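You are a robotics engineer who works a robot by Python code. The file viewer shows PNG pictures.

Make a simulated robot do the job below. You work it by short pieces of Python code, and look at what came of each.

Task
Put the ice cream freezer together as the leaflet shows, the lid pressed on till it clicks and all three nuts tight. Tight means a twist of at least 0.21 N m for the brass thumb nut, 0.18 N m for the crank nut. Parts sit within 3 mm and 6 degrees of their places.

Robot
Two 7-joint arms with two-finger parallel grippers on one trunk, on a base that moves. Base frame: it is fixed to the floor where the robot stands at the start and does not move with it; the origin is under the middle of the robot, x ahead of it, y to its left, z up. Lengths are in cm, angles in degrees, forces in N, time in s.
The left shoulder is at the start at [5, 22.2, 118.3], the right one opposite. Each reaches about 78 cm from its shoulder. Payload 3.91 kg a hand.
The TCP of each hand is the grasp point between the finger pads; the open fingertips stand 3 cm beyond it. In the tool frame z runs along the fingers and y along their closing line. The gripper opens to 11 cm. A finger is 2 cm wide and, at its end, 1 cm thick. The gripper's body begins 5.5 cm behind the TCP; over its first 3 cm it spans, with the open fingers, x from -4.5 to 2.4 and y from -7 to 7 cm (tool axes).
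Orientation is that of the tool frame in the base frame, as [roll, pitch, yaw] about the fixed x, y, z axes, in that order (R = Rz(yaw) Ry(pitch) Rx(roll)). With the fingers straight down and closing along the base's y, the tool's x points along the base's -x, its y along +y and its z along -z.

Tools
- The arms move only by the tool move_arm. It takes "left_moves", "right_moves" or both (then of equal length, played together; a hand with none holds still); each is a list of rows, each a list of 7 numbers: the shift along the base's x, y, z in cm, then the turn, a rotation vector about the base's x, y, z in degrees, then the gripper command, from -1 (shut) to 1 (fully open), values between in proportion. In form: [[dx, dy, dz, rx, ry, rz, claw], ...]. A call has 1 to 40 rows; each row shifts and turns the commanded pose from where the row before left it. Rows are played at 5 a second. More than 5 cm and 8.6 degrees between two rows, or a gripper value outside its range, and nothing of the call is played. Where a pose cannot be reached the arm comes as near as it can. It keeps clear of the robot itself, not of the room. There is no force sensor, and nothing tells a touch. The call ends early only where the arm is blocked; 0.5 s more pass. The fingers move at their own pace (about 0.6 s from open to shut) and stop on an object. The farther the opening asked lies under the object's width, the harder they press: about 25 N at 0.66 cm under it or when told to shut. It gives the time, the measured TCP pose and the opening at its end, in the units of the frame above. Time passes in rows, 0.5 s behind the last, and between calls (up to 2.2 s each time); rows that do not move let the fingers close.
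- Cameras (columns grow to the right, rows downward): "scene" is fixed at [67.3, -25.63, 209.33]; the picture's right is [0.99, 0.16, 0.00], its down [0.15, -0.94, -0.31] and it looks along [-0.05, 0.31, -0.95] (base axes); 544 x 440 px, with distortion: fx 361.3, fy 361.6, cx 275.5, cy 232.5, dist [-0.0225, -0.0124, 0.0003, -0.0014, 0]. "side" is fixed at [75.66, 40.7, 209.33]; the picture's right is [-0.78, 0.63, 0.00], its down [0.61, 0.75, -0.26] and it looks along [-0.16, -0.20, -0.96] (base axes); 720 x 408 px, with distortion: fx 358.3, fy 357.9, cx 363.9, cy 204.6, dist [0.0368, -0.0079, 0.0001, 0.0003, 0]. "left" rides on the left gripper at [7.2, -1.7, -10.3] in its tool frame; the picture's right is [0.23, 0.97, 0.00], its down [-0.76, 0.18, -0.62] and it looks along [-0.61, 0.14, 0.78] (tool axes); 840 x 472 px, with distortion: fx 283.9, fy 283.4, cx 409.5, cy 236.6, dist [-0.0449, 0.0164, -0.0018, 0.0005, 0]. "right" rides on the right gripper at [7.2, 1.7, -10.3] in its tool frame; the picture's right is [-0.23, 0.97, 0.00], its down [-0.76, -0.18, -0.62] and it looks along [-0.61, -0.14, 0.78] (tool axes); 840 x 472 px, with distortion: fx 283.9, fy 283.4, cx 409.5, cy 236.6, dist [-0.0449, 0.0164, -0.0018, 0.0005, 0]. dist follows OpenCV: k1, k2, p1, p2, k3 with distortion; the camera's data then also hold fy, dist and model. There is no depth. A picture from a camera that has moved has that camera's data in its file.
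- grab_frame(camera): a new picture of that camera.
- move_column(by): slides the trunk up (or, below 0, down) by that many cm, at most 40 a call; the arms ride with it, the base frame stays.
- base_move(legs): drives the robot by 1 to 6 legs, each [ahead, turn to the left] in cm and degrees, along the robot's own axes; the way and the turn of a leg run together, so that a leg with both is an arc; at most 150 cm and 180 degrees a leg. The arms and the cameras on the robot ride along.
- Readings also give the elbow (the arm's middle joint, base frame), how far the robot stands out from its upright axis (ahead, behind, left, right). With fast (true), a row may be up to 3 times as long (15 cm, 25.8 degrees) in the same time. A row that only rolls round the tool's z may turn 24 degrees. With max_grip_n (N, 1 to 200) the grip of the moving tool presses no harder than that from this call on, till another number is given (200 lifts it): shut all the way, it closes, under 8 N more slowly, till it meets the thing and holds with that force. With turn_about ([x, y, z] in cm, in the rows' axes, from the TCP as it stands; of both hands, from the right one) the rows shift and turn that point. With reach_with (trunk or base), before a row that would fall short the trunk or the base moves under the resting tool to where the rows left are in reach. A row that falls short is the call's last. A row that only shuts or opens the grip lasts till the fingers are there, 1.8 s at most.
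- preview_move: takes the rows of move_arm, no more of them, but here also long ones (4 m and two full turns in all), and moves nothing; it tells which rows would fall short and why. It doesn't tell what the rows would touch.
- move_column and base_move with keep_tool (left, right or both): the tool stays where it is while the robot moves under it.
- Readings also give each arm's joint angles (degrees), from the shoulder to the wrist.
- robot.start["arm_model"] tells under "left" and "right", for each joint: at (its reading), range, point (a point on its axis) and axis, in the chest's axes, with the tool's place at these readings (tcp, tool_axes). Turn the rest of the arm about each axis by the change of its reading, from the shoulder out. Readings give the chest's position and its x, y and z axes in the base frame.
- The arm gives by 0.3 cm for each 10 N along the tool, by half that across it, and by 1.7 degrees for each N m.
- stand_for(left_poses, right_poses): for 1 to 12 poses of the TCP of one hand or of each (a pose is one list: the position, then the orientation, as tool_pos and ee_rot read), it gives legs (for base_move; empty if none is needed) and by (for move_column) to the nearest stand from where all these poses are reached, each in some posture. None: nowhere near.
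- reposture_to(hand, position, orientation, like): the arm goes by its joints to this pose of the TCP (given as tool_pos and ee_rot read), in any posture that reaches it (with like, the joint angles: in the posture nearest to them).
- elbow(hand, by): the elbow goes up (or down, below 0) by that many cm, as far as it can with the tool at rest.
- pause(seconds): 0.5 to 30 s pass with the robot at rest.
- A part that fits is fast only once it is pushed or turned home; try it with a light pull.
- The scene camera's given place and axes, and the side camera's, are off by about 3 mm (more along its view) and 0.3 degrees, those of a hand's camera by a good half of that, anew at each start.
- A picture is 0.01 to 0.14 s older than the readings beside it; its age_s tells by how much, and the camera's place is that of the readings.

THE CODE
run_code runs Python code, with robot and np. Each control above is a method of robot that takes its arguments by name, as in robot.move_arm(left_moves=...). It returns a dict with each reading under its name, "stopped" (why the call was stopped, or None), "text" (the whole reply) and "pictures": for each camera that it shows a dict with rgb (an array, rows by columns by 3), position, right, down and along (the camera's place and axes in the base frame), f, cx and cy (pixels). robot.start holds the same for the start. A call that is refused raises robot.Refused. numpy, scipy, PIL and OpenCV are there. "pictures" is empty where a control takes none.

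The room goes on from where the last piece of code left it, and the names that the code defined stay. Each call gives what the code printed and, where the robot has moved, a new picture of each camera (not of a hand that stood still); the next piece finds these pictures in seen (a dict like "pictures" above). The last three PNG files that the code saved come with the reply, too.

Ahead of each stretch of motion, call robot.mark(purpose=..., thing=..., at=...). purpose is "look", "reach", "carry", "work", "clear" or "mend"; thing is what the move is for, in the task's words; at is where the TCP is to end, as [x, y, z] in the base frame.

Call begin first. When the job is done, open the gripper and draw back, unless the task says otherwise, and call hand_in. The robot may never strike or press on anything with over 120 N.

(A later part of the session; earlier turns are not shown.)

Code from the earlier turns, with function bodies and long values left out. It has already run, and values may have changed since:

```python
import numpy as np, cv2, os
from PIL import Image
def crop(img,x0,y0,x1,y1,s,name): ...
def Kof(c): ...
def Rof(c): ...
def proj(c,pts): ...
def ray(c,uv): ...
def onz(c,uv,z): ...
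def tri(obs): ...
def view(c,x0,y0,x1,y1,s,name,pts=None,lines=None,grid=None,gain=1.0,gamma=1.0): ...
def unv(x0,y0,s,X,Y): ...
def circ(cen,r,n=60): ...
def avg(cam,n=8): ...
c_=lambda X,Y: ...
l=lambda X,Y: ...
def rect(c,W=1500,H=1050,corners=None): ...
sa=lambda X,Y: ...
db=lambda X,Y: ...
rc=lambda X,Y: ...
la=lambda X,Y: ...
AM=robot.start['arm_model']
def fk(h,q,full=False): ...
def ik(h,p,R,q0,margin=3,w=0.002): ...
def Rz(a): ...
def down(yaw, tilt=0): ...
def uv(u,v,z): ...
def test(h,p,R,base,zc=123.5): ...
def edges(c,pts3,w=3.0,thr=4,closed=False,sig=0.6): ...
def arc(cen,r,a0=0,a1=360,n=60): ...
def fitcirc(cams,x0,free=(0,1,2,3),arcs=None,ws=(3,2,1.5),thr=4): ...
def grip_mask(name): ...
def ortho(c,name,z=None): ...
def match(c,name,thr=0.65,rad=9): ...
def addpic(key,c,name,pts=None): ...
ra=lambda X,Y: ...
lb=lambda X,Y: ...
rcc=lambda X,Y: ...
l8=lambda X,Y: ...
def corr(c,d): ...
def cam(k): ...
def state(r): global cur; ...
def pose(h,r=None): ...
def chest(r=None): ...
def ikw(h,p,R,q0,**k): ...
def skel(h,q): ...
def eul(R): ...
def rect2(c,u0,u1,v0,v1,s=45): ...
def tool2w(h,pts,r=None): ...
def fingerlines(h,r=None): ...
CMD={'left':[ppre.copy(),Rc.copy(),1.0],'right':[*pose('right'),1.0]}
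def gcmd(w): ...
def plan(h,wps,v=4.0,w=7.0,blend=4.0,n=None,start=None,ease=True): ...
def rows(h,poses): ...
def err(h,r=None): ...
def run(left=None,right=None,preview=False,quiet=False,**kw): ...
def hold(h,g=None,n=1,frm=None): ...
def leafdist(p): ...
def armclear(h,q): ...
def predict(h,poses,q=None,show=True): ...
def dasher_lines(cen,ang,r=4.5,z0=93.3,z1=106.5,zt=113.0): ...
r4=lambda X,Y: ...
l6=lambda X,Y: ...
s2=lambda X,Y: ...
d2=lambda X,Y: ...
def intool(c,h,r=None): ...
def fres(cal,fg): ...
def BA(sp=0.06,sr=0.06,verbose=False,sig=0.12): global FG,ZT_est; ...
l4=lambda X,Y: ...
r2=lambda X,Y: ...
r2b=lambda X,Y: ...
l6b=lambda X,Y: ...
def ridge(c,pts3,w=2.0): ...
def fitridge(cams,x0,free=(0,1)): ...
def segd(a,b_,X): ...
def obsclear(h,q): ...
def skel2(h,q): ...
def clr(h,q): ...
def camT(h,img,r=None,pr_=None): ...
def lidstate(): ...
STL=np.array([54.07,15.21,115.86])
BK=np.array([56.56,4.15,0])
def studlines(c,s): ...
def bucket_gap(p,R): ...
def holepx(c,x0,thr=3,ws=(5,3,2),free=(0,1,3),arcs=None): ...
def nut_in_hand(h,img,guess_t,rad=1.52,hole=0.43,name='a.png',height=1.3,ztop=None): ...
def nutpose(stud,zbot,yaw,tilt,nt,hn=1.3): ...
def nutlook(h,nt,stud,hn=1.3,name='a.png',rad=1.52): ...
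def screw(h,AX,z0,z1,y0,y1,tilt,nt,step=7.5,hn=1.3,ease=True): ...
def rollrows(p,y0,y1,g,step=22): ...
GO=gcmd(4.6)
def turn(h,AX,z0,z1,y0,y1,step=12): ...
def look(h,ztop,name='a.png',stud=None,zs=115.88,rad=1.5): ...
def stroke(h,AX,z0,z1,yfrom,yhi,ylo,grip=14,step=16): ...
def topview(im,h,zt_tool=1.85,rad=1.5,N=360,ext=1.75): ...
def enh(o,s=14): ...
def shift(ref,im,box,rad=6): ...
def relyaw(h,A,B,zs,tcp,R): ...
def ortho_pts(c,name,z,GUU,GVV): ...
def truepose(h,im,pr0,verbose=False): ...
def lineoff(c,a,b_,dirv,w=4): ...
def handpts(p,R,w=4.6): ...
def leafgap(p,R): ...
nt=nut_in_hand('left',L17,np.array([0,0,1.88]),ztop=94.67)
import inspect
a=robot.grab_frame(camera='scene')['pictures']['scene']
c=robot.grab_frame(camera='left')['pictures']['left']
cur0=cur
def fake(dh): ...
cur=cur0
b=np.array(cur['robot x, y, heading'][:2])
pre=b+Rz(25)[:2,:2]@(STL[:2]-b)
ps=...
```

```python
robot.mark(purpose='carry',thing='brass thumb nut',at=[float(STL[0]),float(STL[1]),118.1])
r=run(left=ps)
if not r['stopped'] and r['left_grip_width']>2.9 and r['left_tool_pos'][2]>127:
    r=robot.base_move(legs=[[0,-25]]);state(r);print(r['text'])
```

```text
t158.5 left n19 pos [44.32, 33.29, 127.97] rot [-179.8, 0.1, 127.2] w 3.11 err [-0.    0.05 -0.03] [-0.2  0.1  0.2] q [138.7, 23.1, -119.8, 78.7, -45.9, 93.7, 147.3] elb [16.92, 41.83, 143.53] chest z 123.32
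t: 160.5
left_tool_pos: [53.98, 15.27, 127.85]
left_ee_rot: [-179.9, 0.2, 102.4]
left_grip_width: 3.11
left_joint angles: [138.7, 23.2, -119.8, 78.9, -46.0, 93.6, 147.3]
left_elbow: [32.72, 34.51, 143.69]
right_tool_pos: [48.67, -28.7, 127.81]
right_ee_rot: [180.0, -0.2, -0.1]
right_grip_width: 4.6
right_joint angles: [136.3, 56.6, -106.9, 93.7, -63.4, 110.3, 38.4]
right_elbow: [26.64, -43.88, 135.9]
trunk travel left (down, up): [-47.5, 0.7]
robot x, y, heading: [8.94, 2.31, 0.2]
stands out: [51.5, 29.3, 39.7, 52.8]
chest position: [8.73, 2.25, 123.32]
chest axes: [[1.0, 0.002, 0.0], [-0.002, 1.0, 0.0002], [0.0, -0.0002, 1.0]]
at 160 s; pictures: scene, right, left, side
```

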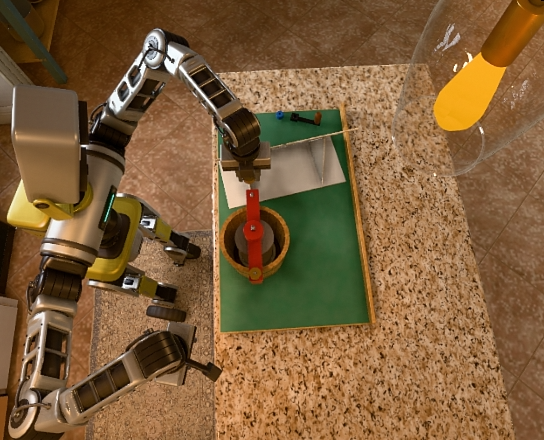

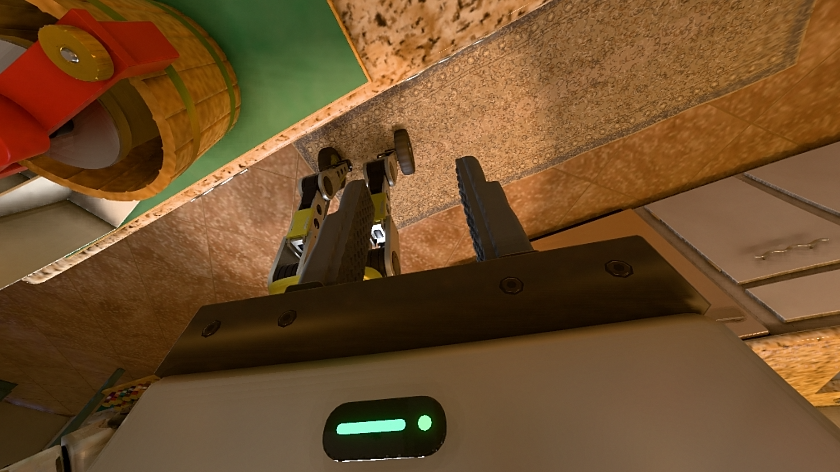

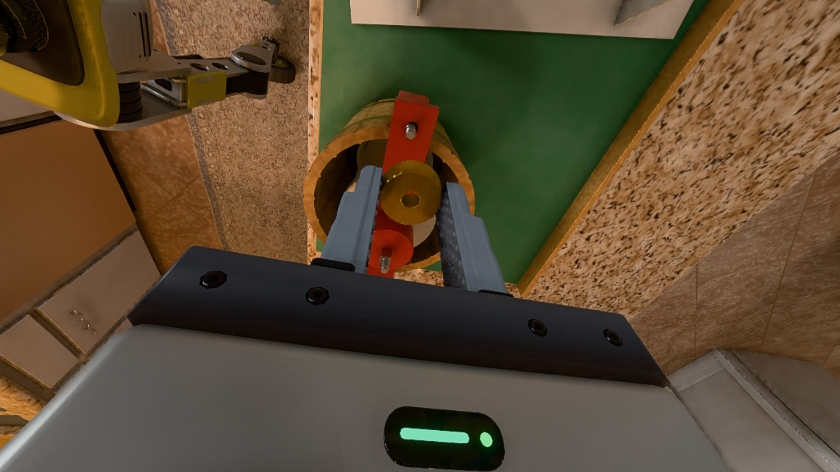

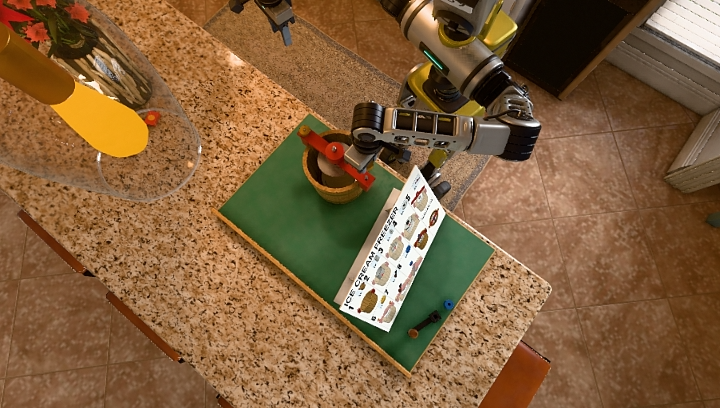

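```python
CMD['left']=[np.array([53.98,15.26,127.92]),down(282.2,0),-1]
CMD['right']=[np.array([48.67,-28.72,127.85]),down(180,0),GO]
L18=avg('left',4);PL18=pose('left');c18=camT('left',L18)
x,e,n=fitcirc([c18],[*(PL18[0]+PL18[1]@nt),1.52],free=(0,1),ws=(5,3,1.5));print('nut in tool',PL18[1].T@(x[:3]-PL18[0]),e,n)
view(c18,360,80,470,240,6,'a.png',lines=[proj(c18,arc(STL,0.3)),proj(c18,arc(x[:3],1.52))],grid=10,gamma=0.75)
xs,e,n=fitcirc([c18],[*STL,0.3],free=(0,1),ws=(3,2,1.5));print(STL,xs,e,n)
```

```text
nut in tool [0.02 0.   1.89] 0.22688803908032495 52
[ 54.07  15.21 115.86] [ 54.03  15.09 115.86   0.3 ] 0.18479746335858427 51
at 160 s; pictures: a.png
```

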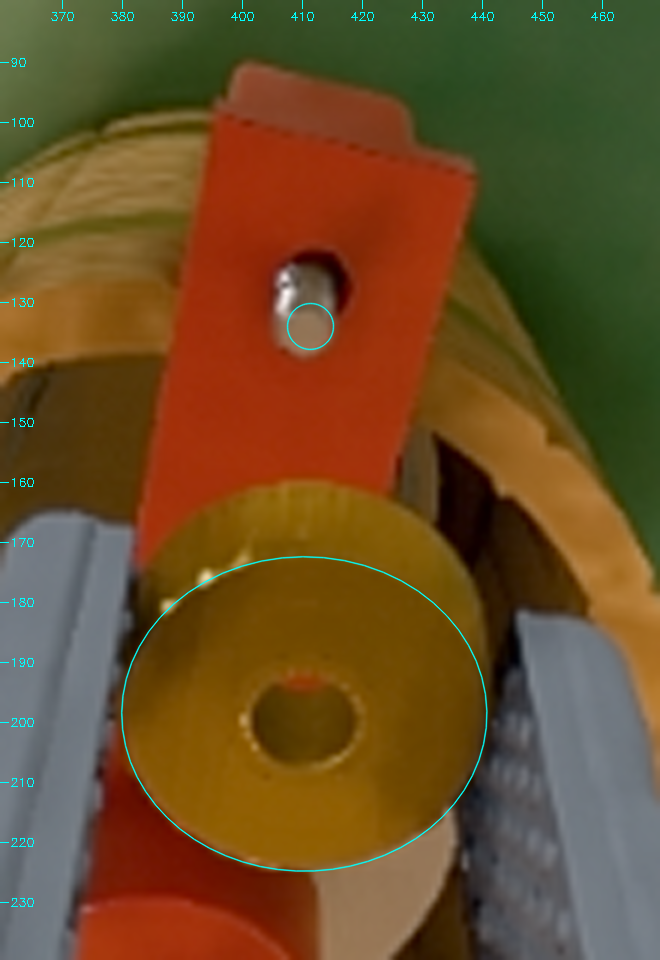

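```python
nt=np.array([0.025,0.005,1.89])
ST=np.array([54.04,15.15,115.86])
p,R=nutpose(ST,115.86+3.7,289,0,nt)
r=run(left=plan('left',[(p,R,-1)],v=2.0))
L19=avg('left',4);PL19=pose('left');c19=camT('left',L19)
w=PL19[0]+PL19[1]@nt
x,e,n=fitcirc([c19],[*w,1.52],free=(0,1),ws=(5,3,1.5));print('nut',x,'in tool',PL19[1].T@(x[:3]-PL19[0]),e,n)
xs,e,n=fitcirc([c19],[*ST,0.3],free=(0,1),ws=(3,2,1.5));print('stud',xs,e,n)
view(c19,360,100,470,240,6,'a.png',lines=[proj(c19,arc(xs[:3],0.3)),proj(c19,arc(x[:3],1.52))],grid=10,gamma=0.75)
```

```text
t161.6 left n4 pos [54.06, 15.13, 122.73] rot [-179.8, -0.1, 108.9] w 3.11 err [ 0.02  0.01 -0.02] [ 0.03  0.22 -0.1 ] q [136.3, 24.7, -122.8, 86.2, -48.2, 85.7, 156.4] elb [33.54, 35.21, 142.33] chest z 123.32
nut [ 54.04  15.14 120.84   1.52] in tool [ 0.01 -0.01  1.89] 0.3293614464183482 57
stud [ 54.07  15.07 115.86   0.3 ] 0.17630423732231065 38
at 162 s; pictures: scene, left, side, a.png
```

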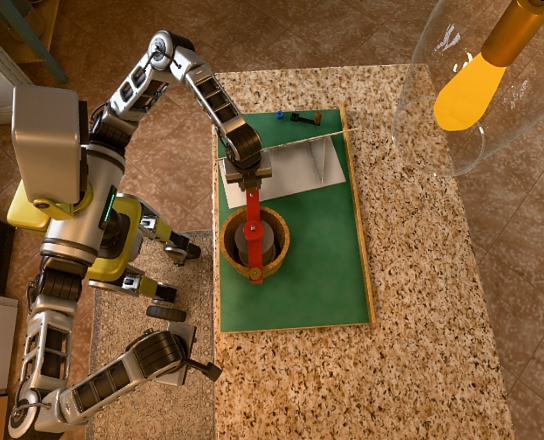

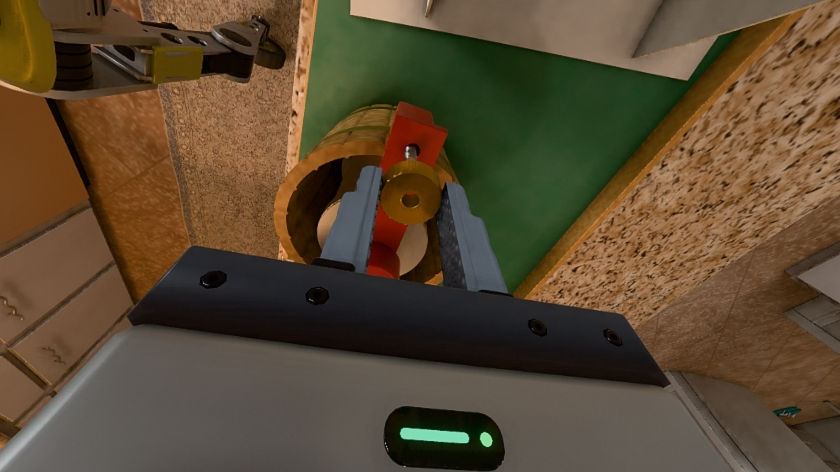

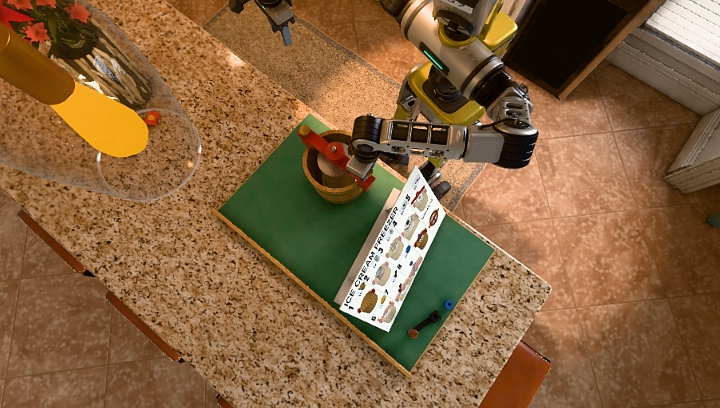

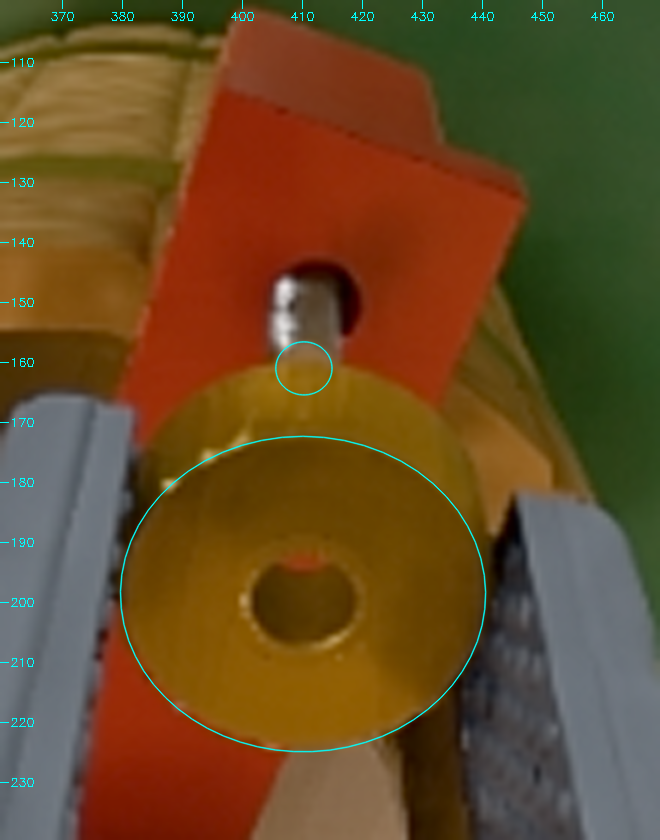

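```python
AXL=CMD['left'][0][:2]+np.array([0.02,-0.06]);print(AXL)
R=down(289,0)
ps=plan('left',[([*AXL,119.6],R,-1)],v=1.5)
ps+=plan('left',[([*AXL,118.05],R,-1)],v=0.5,start=ps[-1],ease=False)
r=run(left=ps)
L20=look('left',pose('left')[0][2]-1.89,rad=1.52)
```

```text
[54.06 15.06]
t163.5 left n8 pos [54.17, 14.99, 118.01] rot [-179.8, 0.0, 108.9] w 3.11 err [ 0.11 -0.07 -0.04] [-0.06  0.19 -0.1 ] q [132.9, 25.5, -124.7, 91.1, -51.5, 79.2, 158.6] elb [34.63, 35.56, 141.1] chest z 123.33
nut [ 54.16  15.   116.12] in tool [0.02 0.   1.89]
at 164 s; pictures: scene, left, side, a.png
```

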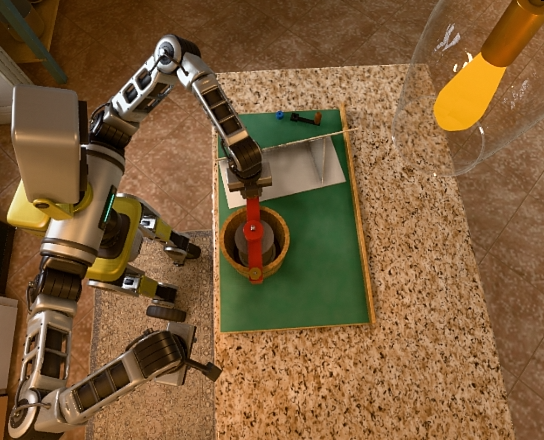

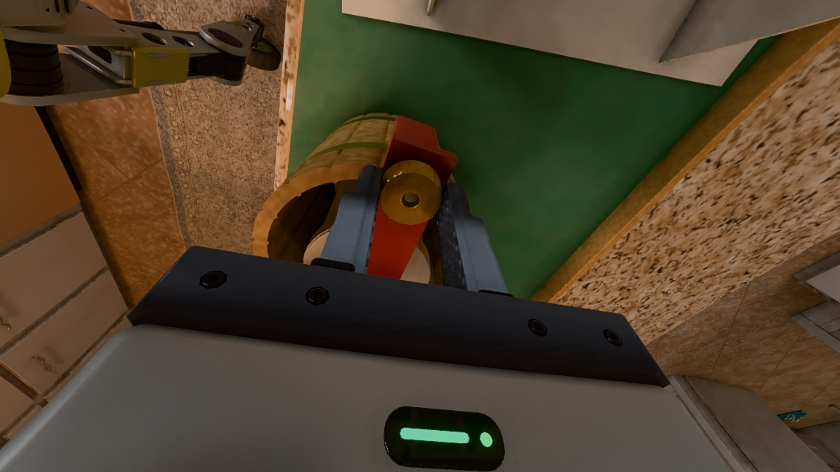

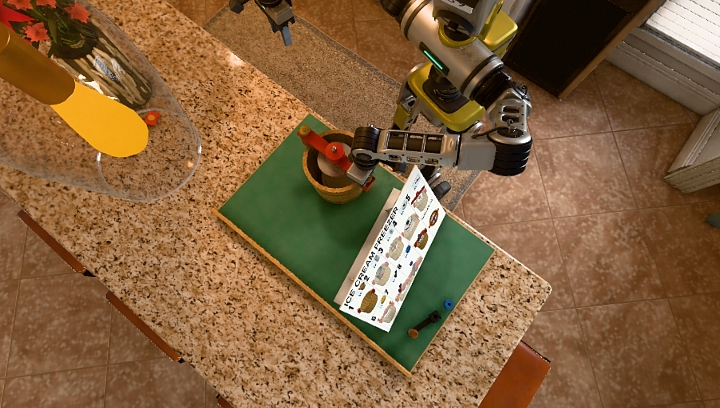

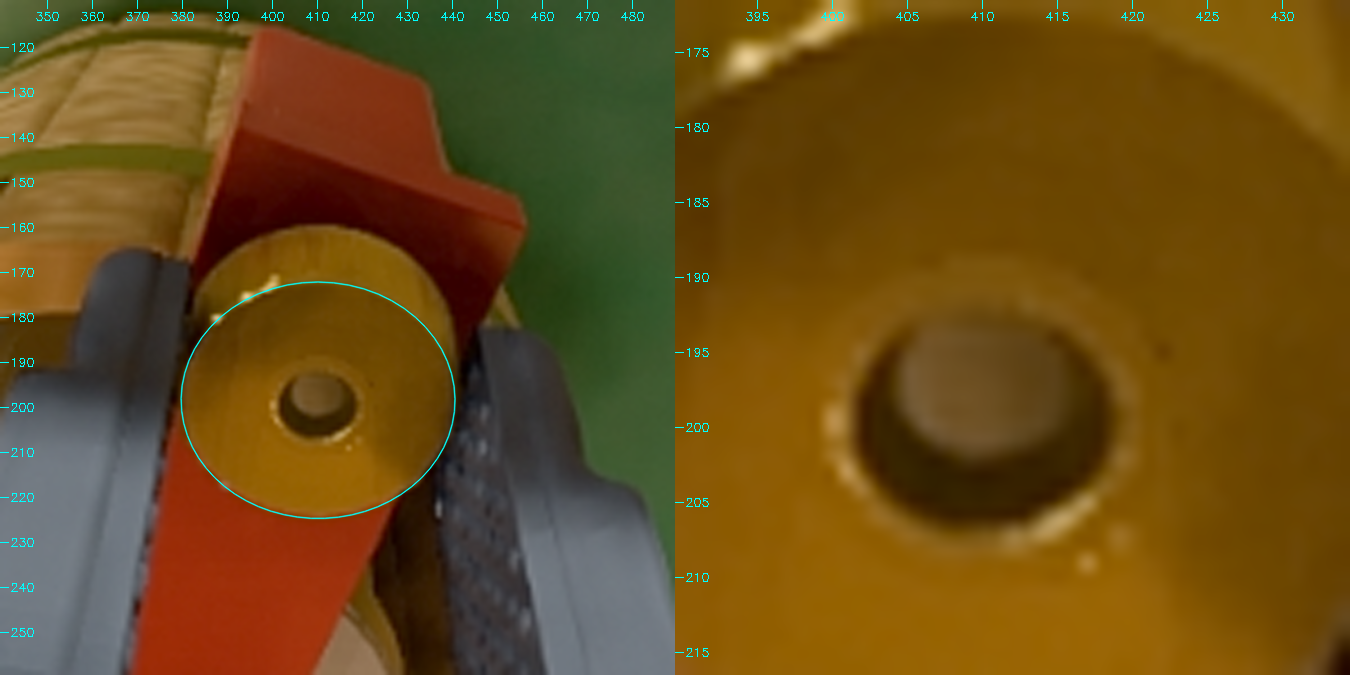

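```python
robot.mark(purpose='work',thing='brass thumb nut',at=[float(AXL[0]),float(AXL[1]),117.6])
AXL=AXL+np.array([0.03,-0.01])
ps=[(np.r_[AXL,117.87],down(289,0),-1)]+turn('left',AXL,117.85,117.75,289,-31,step=14)
r=run(left=ps)
L21=look('left',pose('left')[0][2]-1.89,rad=1.52)
```

```text
t168.9 left n25 pos [54.09, 15.14, 117.87] rot [-179.8, 0.1, 148.9] w 3.11 err [-0.    0.09  0.12] [-0.22  0.02 -0.1 ] q [107.4, 32.4, -88.2, 91.3, -74.9, 100.5, -150.7] elb [38.51, 38.74, 131.1] chest z 123.26
nut [ 54.07  15.14 115.98] in tool [ 0.02 -0.    1.89]
at 169 s; pictures: scene, left, side, a.png
```

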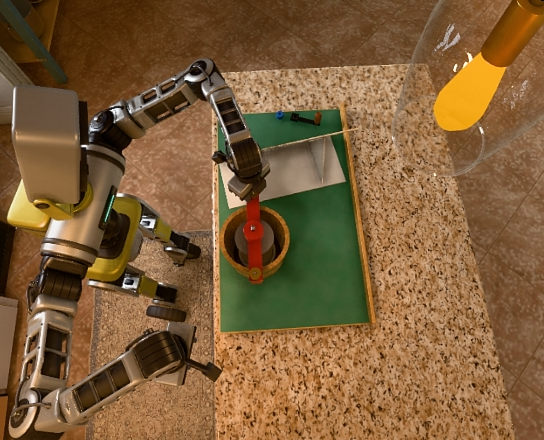

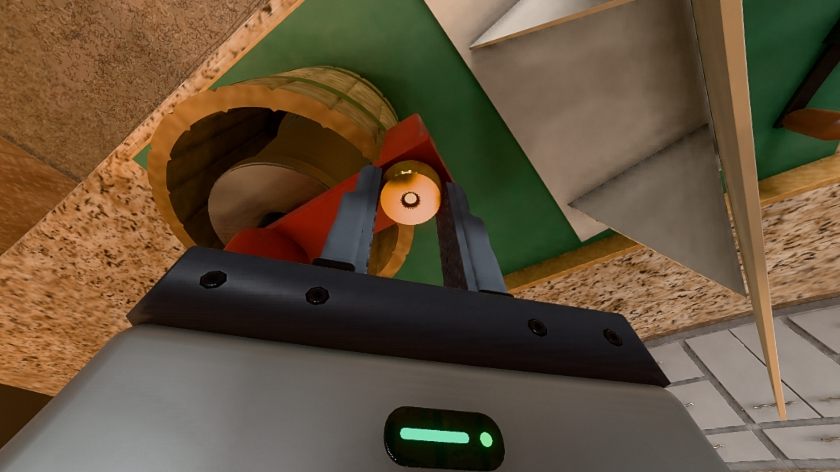

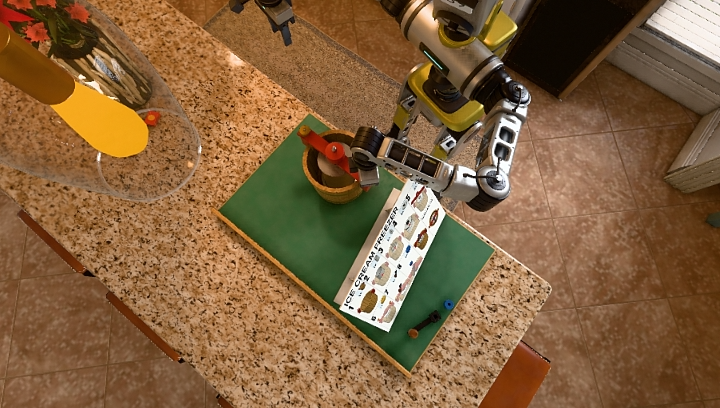

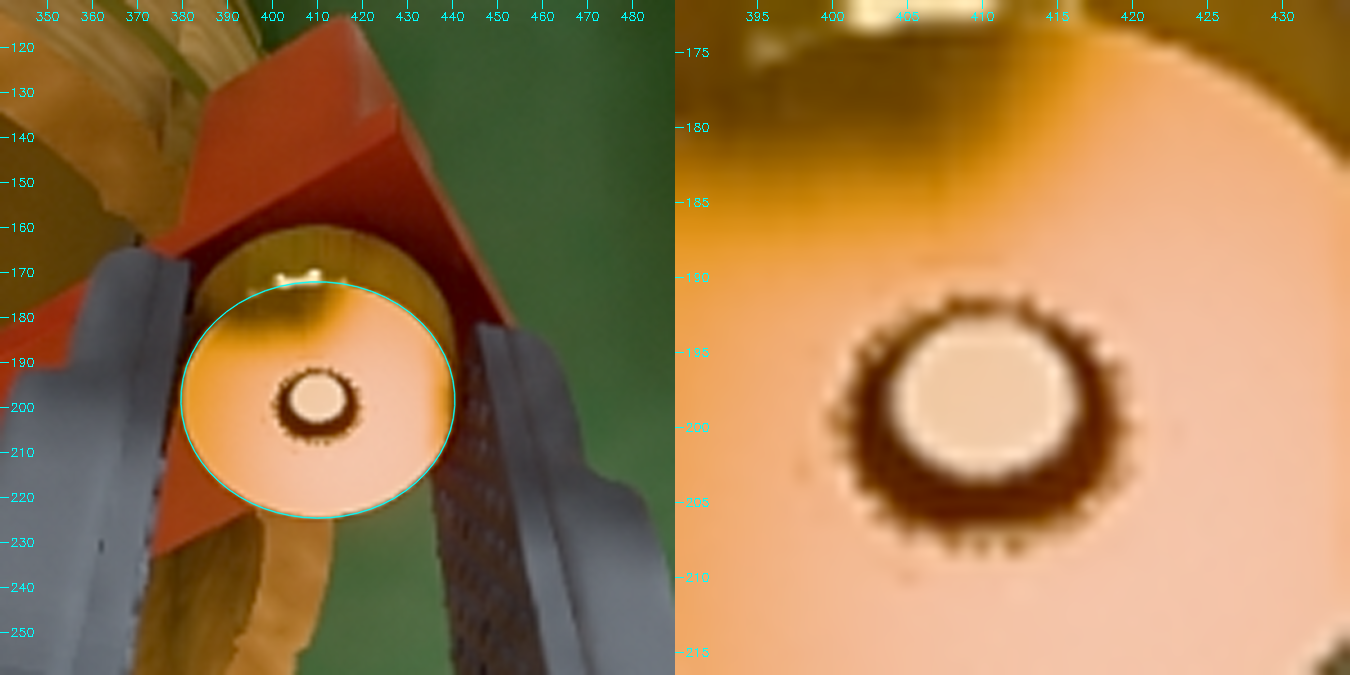

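```python
print(armclear('left',cur['left_joint angles']))
def tipdepth(h,im,nt_z=1.89,rs=0.3):
    cT=camT(h,im);p,R=pose(h)
    x,e,n=fitcirc([cT],[p[0],p[1],p[2]-nt_z,1.52],free=(0,1),ws=(6,3,1.5))
    return x
r=stroke('left',AXL,117.85,117.66,-31,279,-41)
print(armclear('left',cur['left_joint angles']))
L22=look('left',115.87,rad=1.52)
```

```text
[np.float64(19.3), np.float64(14.7), np.float64(10.8)]
t174.1 left n19 pos [54.07, 15.12, 117.87] rot [-179.8, 0.1, 99.2] w 3.09 err [-0.02  0.07  0.02] [-0.13  0.18  0.2 ] q [131.8, 26.2, -123.2, 91.1, -52.6, 80.0, 149.5] elb [34.91, 35.86, 140.6] chest z 123.31
t178.7 left n21 pos [54.15, 15.24, 117.8] rot [-179.9, 0.2, 139.0] w 3.03 err [0.06 0.19 0.14] [-0.21 -0.09 -0.  ] q [105.6, 32.5, -86.3, 91.6, -76.3, 101.3, -160.1] elb [38.72, 38.73, 130.67] chest z 123.53
[np.float64(19.0), np.float64(14.4), np.float64(10.9)]
nut [ 54.18  15.22 115.87] in tool [-0.03  0.    1.93]
at 179 s; pictures: scene, left, side, a.png
```

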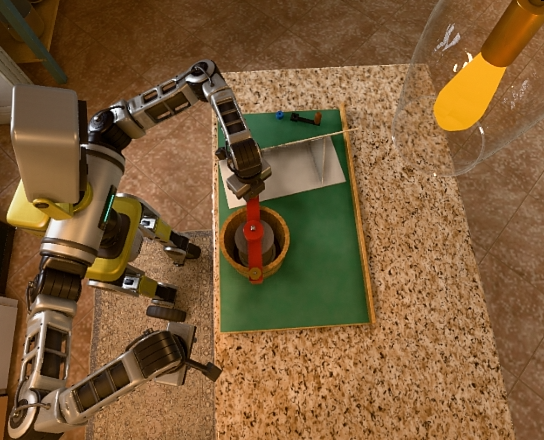

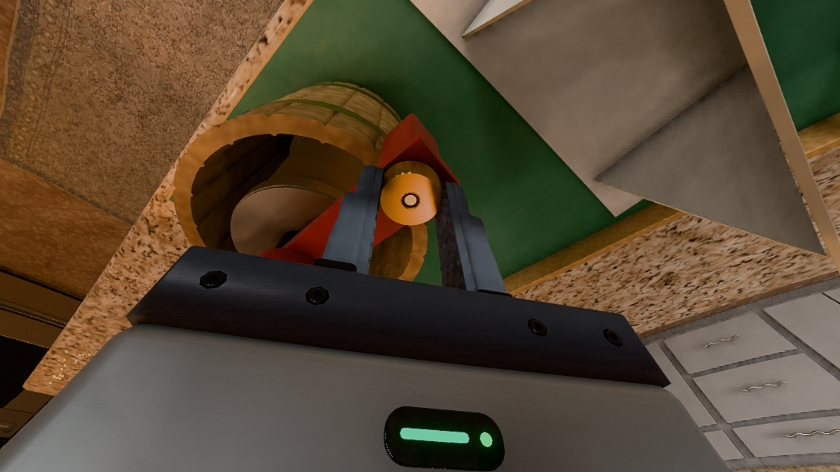

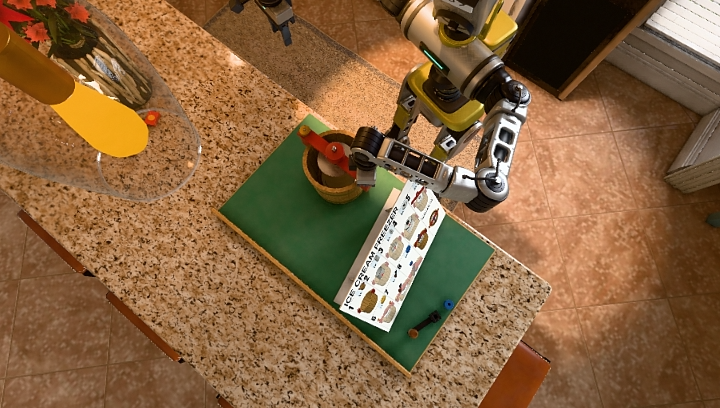

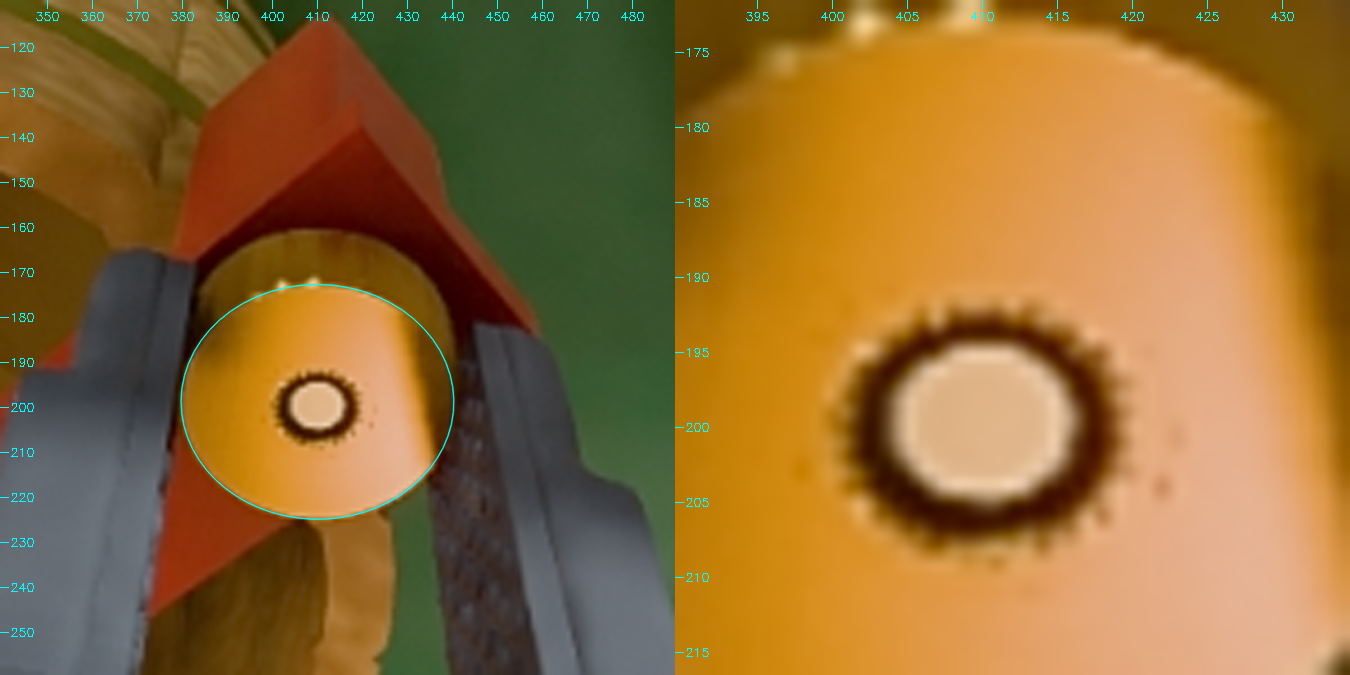

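```python
AXL=AXL+np.array([0.02,0.07])
r=stroke('left',AXL,117.76,117.58,-41,289,-41)
L23=look('left',115.76,rad=1.52)
```

```text
t183.8 left n19 pos [54.13, 15.23, 117.76] rot [-180.0, 0.1, 109.2] w 3.1 err [0.02 0.11 0.  ] [-0.09 -0.03  0.2 ] q [132.4, 25.9, -124.4, 91.6, -52.1, 78.9, 159.4] elb [34.49, 35.96, 141.07] chest z 123.26
t188.6 left n22 pos [54.09, 15.18, 117.64] rot [-179.8, 0.2, 139.1] w 3.02 err [-0.02  0.06  0.06] [-0.28 -0.02  0.1 ] q [105.6, 32.6, -86.6, 91.7, -76.2, 101.0, -160.1] elb [39.05, 38.64, 130.5] chest z 123.41
nut [ 54.11  15.16 115.76] in tool [-0.02  0.    1.88]
at 189 s; pictures: scene, side, a.png
```

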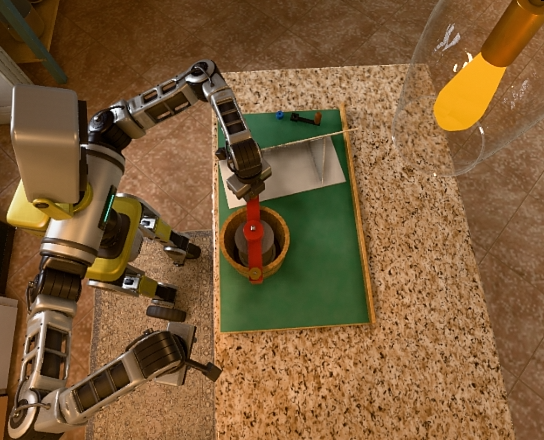

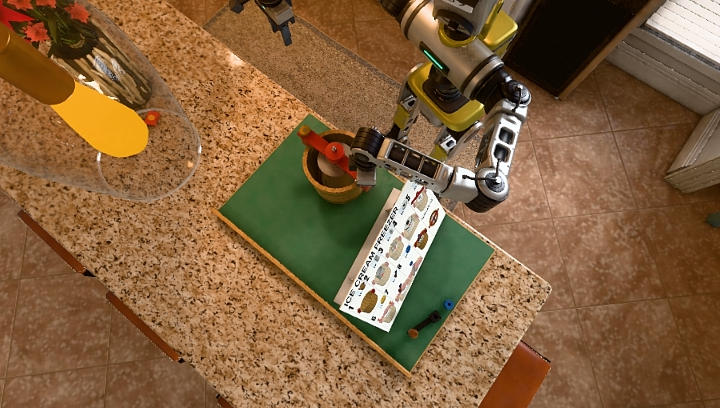

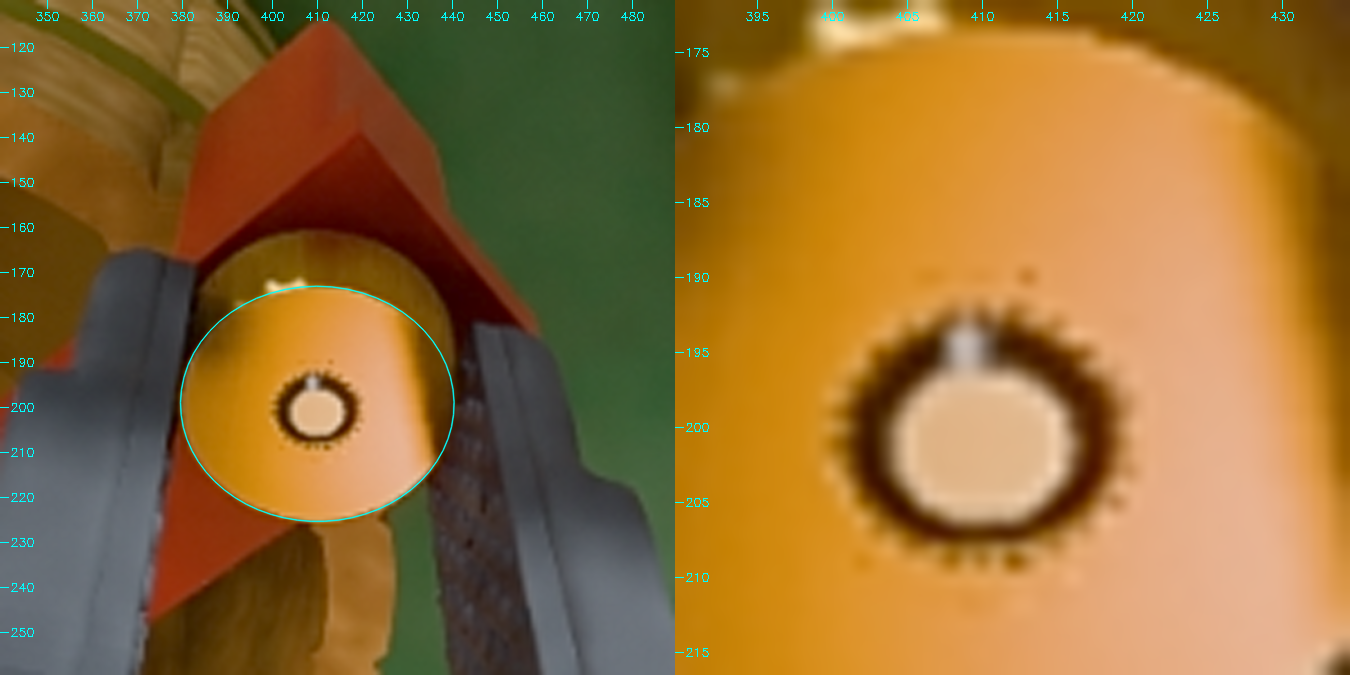

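```python
r=stroke('left',AXL,117.66,117.5,-41,289,-41)
L24=look('left',115.65,rad=1.52)
print(relyaw('left',L23,L24,92.1,*pose('left')))
```

```text
t193.6 left n19 pos [54.08, 15.18, 117.59] rot [-179.8, 0.0, 109.1] w 3.09 err [-0.03  0.06 -0.07] [-0.07  0.19  0.1 ] q [131.6, 26.3, -123.3, 91.5, -53.0, 79.6, 159.7] elb [34.57, 36.23, 140.4] chest z 123.28
t198.4 left n22 pos [54.14, 15.19, 117.55] rot [-179.9, 0.4, 139.1] w 3.02 err [0.03 0.07 0.05] [-0.34 -0.24  0.1 ] q [105.6, 32.7, -86.9, 92.0, -76.3, 100.5, -160.1] elb [38.81, 39.12, 130.51] chest z 123.47
nut [ 54.16  15.19 115.65] in tool [-0.    0.01  1.9 ]
(array([-0.06, -0.22,  0.11,  0.04, -0.04, -0.16]), np.float64(0.03895897508070334), 500)
at 198 s; pictures: scene, side, a.png
```

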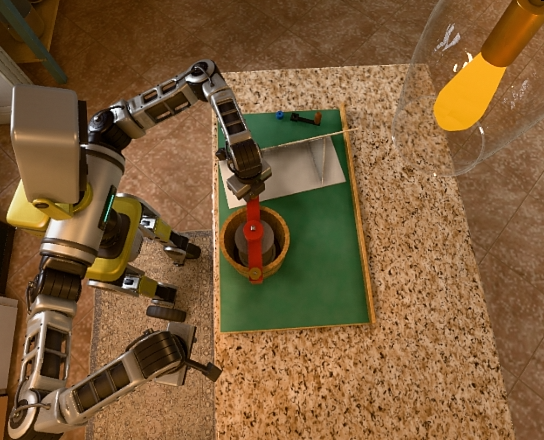

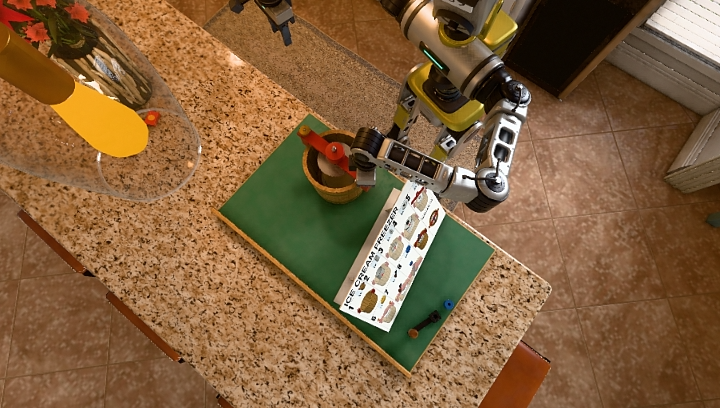

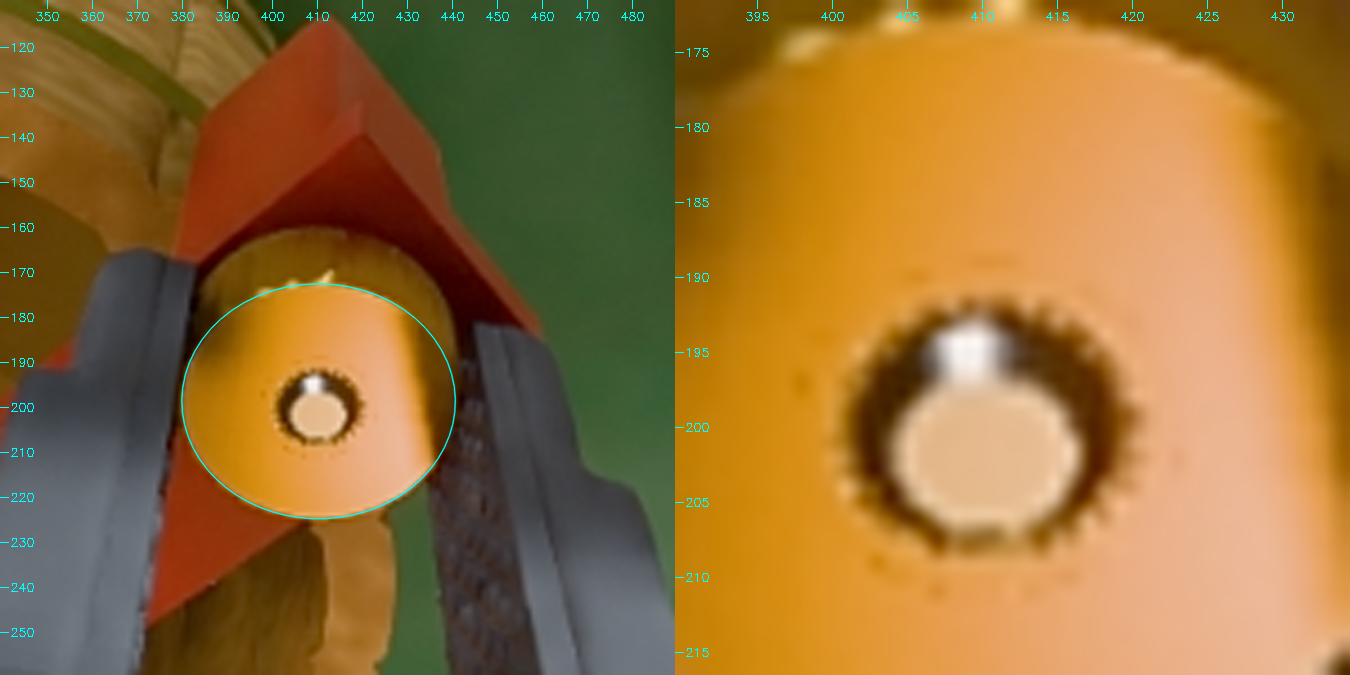

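```python
r=stroke('left',AXL,117.58,117.5,-41,289,139,grip=18)
print('lag',err('left')[1])
y=139
while err('left')[1][2]<0.55 and y>-35:
    r=run(left=turn('left',AXL,117.5,117.5,y,y-60,step=13),max_grip_n=18);y-=60
L25=look('left',115.57,rad=1.52)
```

```text
t203.8 left n19 pos [54.13, 15.25, 117.29] rot [-180.0, 0.0, 109.3] w 3.09 err [ 0.02  0.13 -0.29] [-0.   0.   0.3] q [131.1, 26.6, -122.9, 91.8, -53.7, 79.6, 160.1] elb [34.82, 36.46, 140.58] chest z 123.25
t206.4 left n11 pos [54.13, 15.26, 117.26] rot [180.0, 0.1, -40.7] w 3.01 err [ 0.02  0.14 -0.24] [0.07 0.08 0.3 ] q [116.5, 31.7, -102.0, 91.6, -67.6, 92.0, 16.9] elb [37.05, 38.64, 134.43] chest z 123.24
lag [0.07 0.08 0.3 ]
t208.2 left n6 pos [54.14, 15.28, 117.28] rot [180.0, 0.1, -100.6] w 3.01 err [ 0.03  0.16 -0.22] [ 0.1  -0.02  0.4 ] q [112.0, 32.4, -95.8, 91.9, -71.4, 95.6, -41.4] elb [37.77, 38.58, 133.13] chest z 123.51
t209.9 left n6 pos [54.17, 15.27, 117.29] rot [180.0, 0.2, -160.9] w 3.13 err [ 0.06  0.15 -0.21] [ 0.07 -0.19  0.1 ] q [109.1, 32.6, -91.6, 91.9, -73.7, 98.1, -100.7] elb [38.28, 38.8, 131.72] chest z 123.27
t211.6 left n6 pos [54.18, 15.11, 117.47] rot [180.0, 0.1, 139.8] w 3.14 err [ 0.07 -0.01 -0.03] [-0.07 -0.08  0.8 ] q [105.7, 32.5, -86.9, 91.7, -76.3, 100.9, -159.4] elb [38.45, 38.52, 130.69] chest z 123.28
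nut [ 54.19  15.12 115.57] in tool [0.   0.01 1.9 ]
at 212 s; pictures: scene, side, a.png
```

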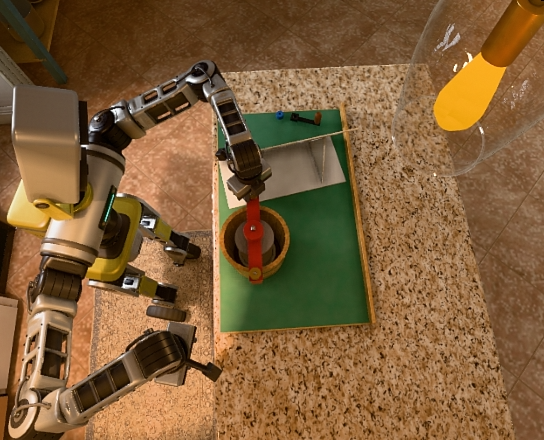

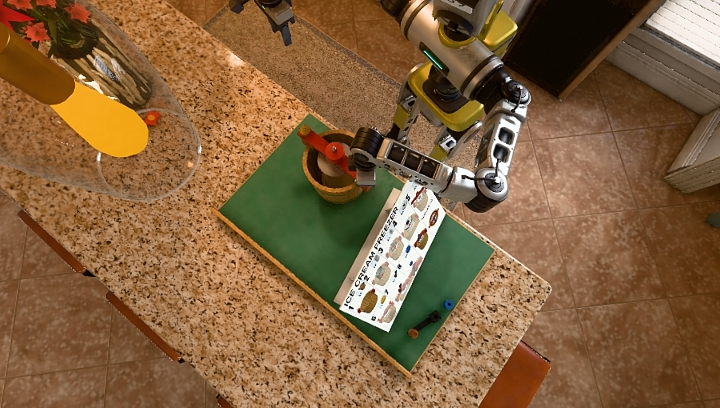

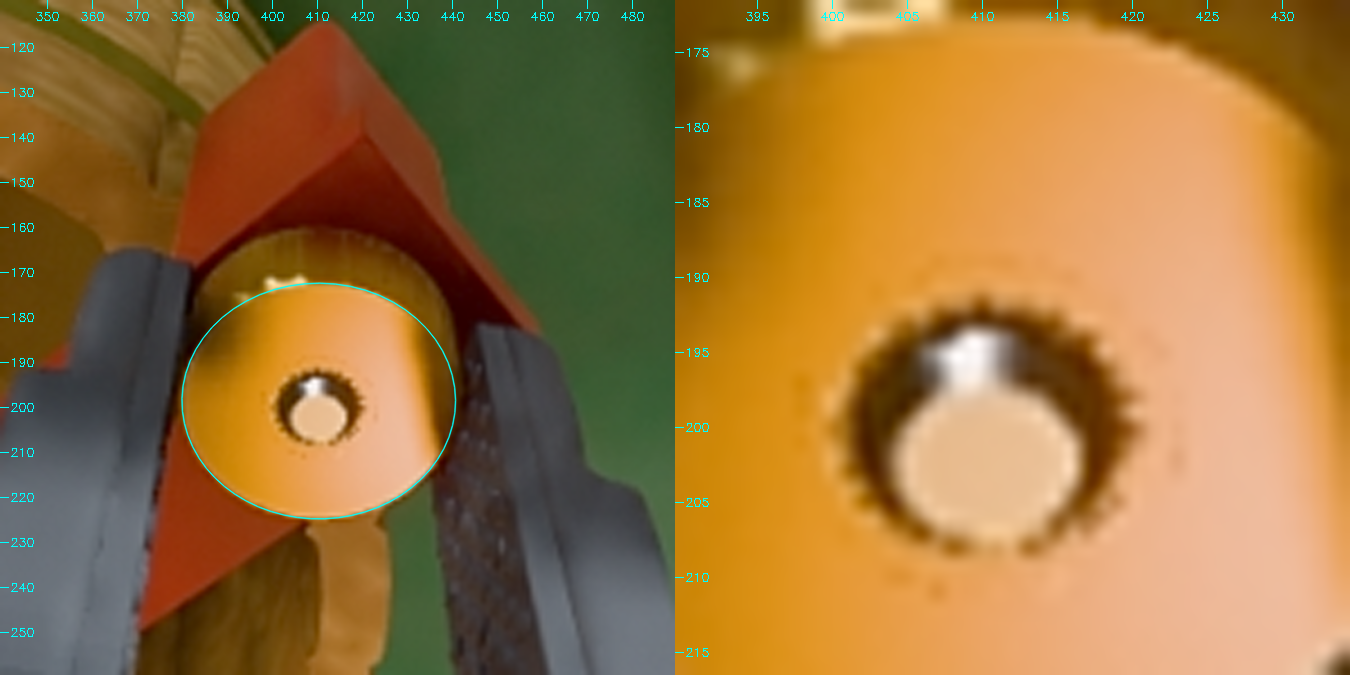

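```python
print('vs previous stroke end',relyaw('left',L24,L25,92.1,*pose('left')))
P25=pose('left')
robot.mark(purpose='clear',thing='brass thumb nut',at=[float(AXL[0]),float(AXL[1]),117.5])
r=run(left=hold('left',GO,1))
L26=avg('left',3)
print('spring-back',relyaw('left',L25,L26,92.1,*P25))
view(L26,330,100,500,270,5,'a.png',grid=10,gamma=0.75);
```

```text
vs previous stroke end (array([ 0.25,  0.16,  0.54,  0.01, -0.  , -0.05]), np.float64(0.0429924443839127), 499)
t212.1 left n1 pos [54.13, 15.16, 117.45] rot [180.0, 0.1, 139.2] w 4.59 err [ 0.02  0.04 -0.05] [-0.07 -0.08  0.2 ] q [105.6, 32.7, -86.8, 91.8, -76.3, 100.9, -160.1] elb [38.66, 38.78, 130.26] chest z 123.28
spring-back (array([-0.04,  0.01, -0.59, -0.03,  0.12,  0.  ]), np.float64(0.04414068595468734), 499)
at 212 s; pictures: scene, left, side, a.png
```

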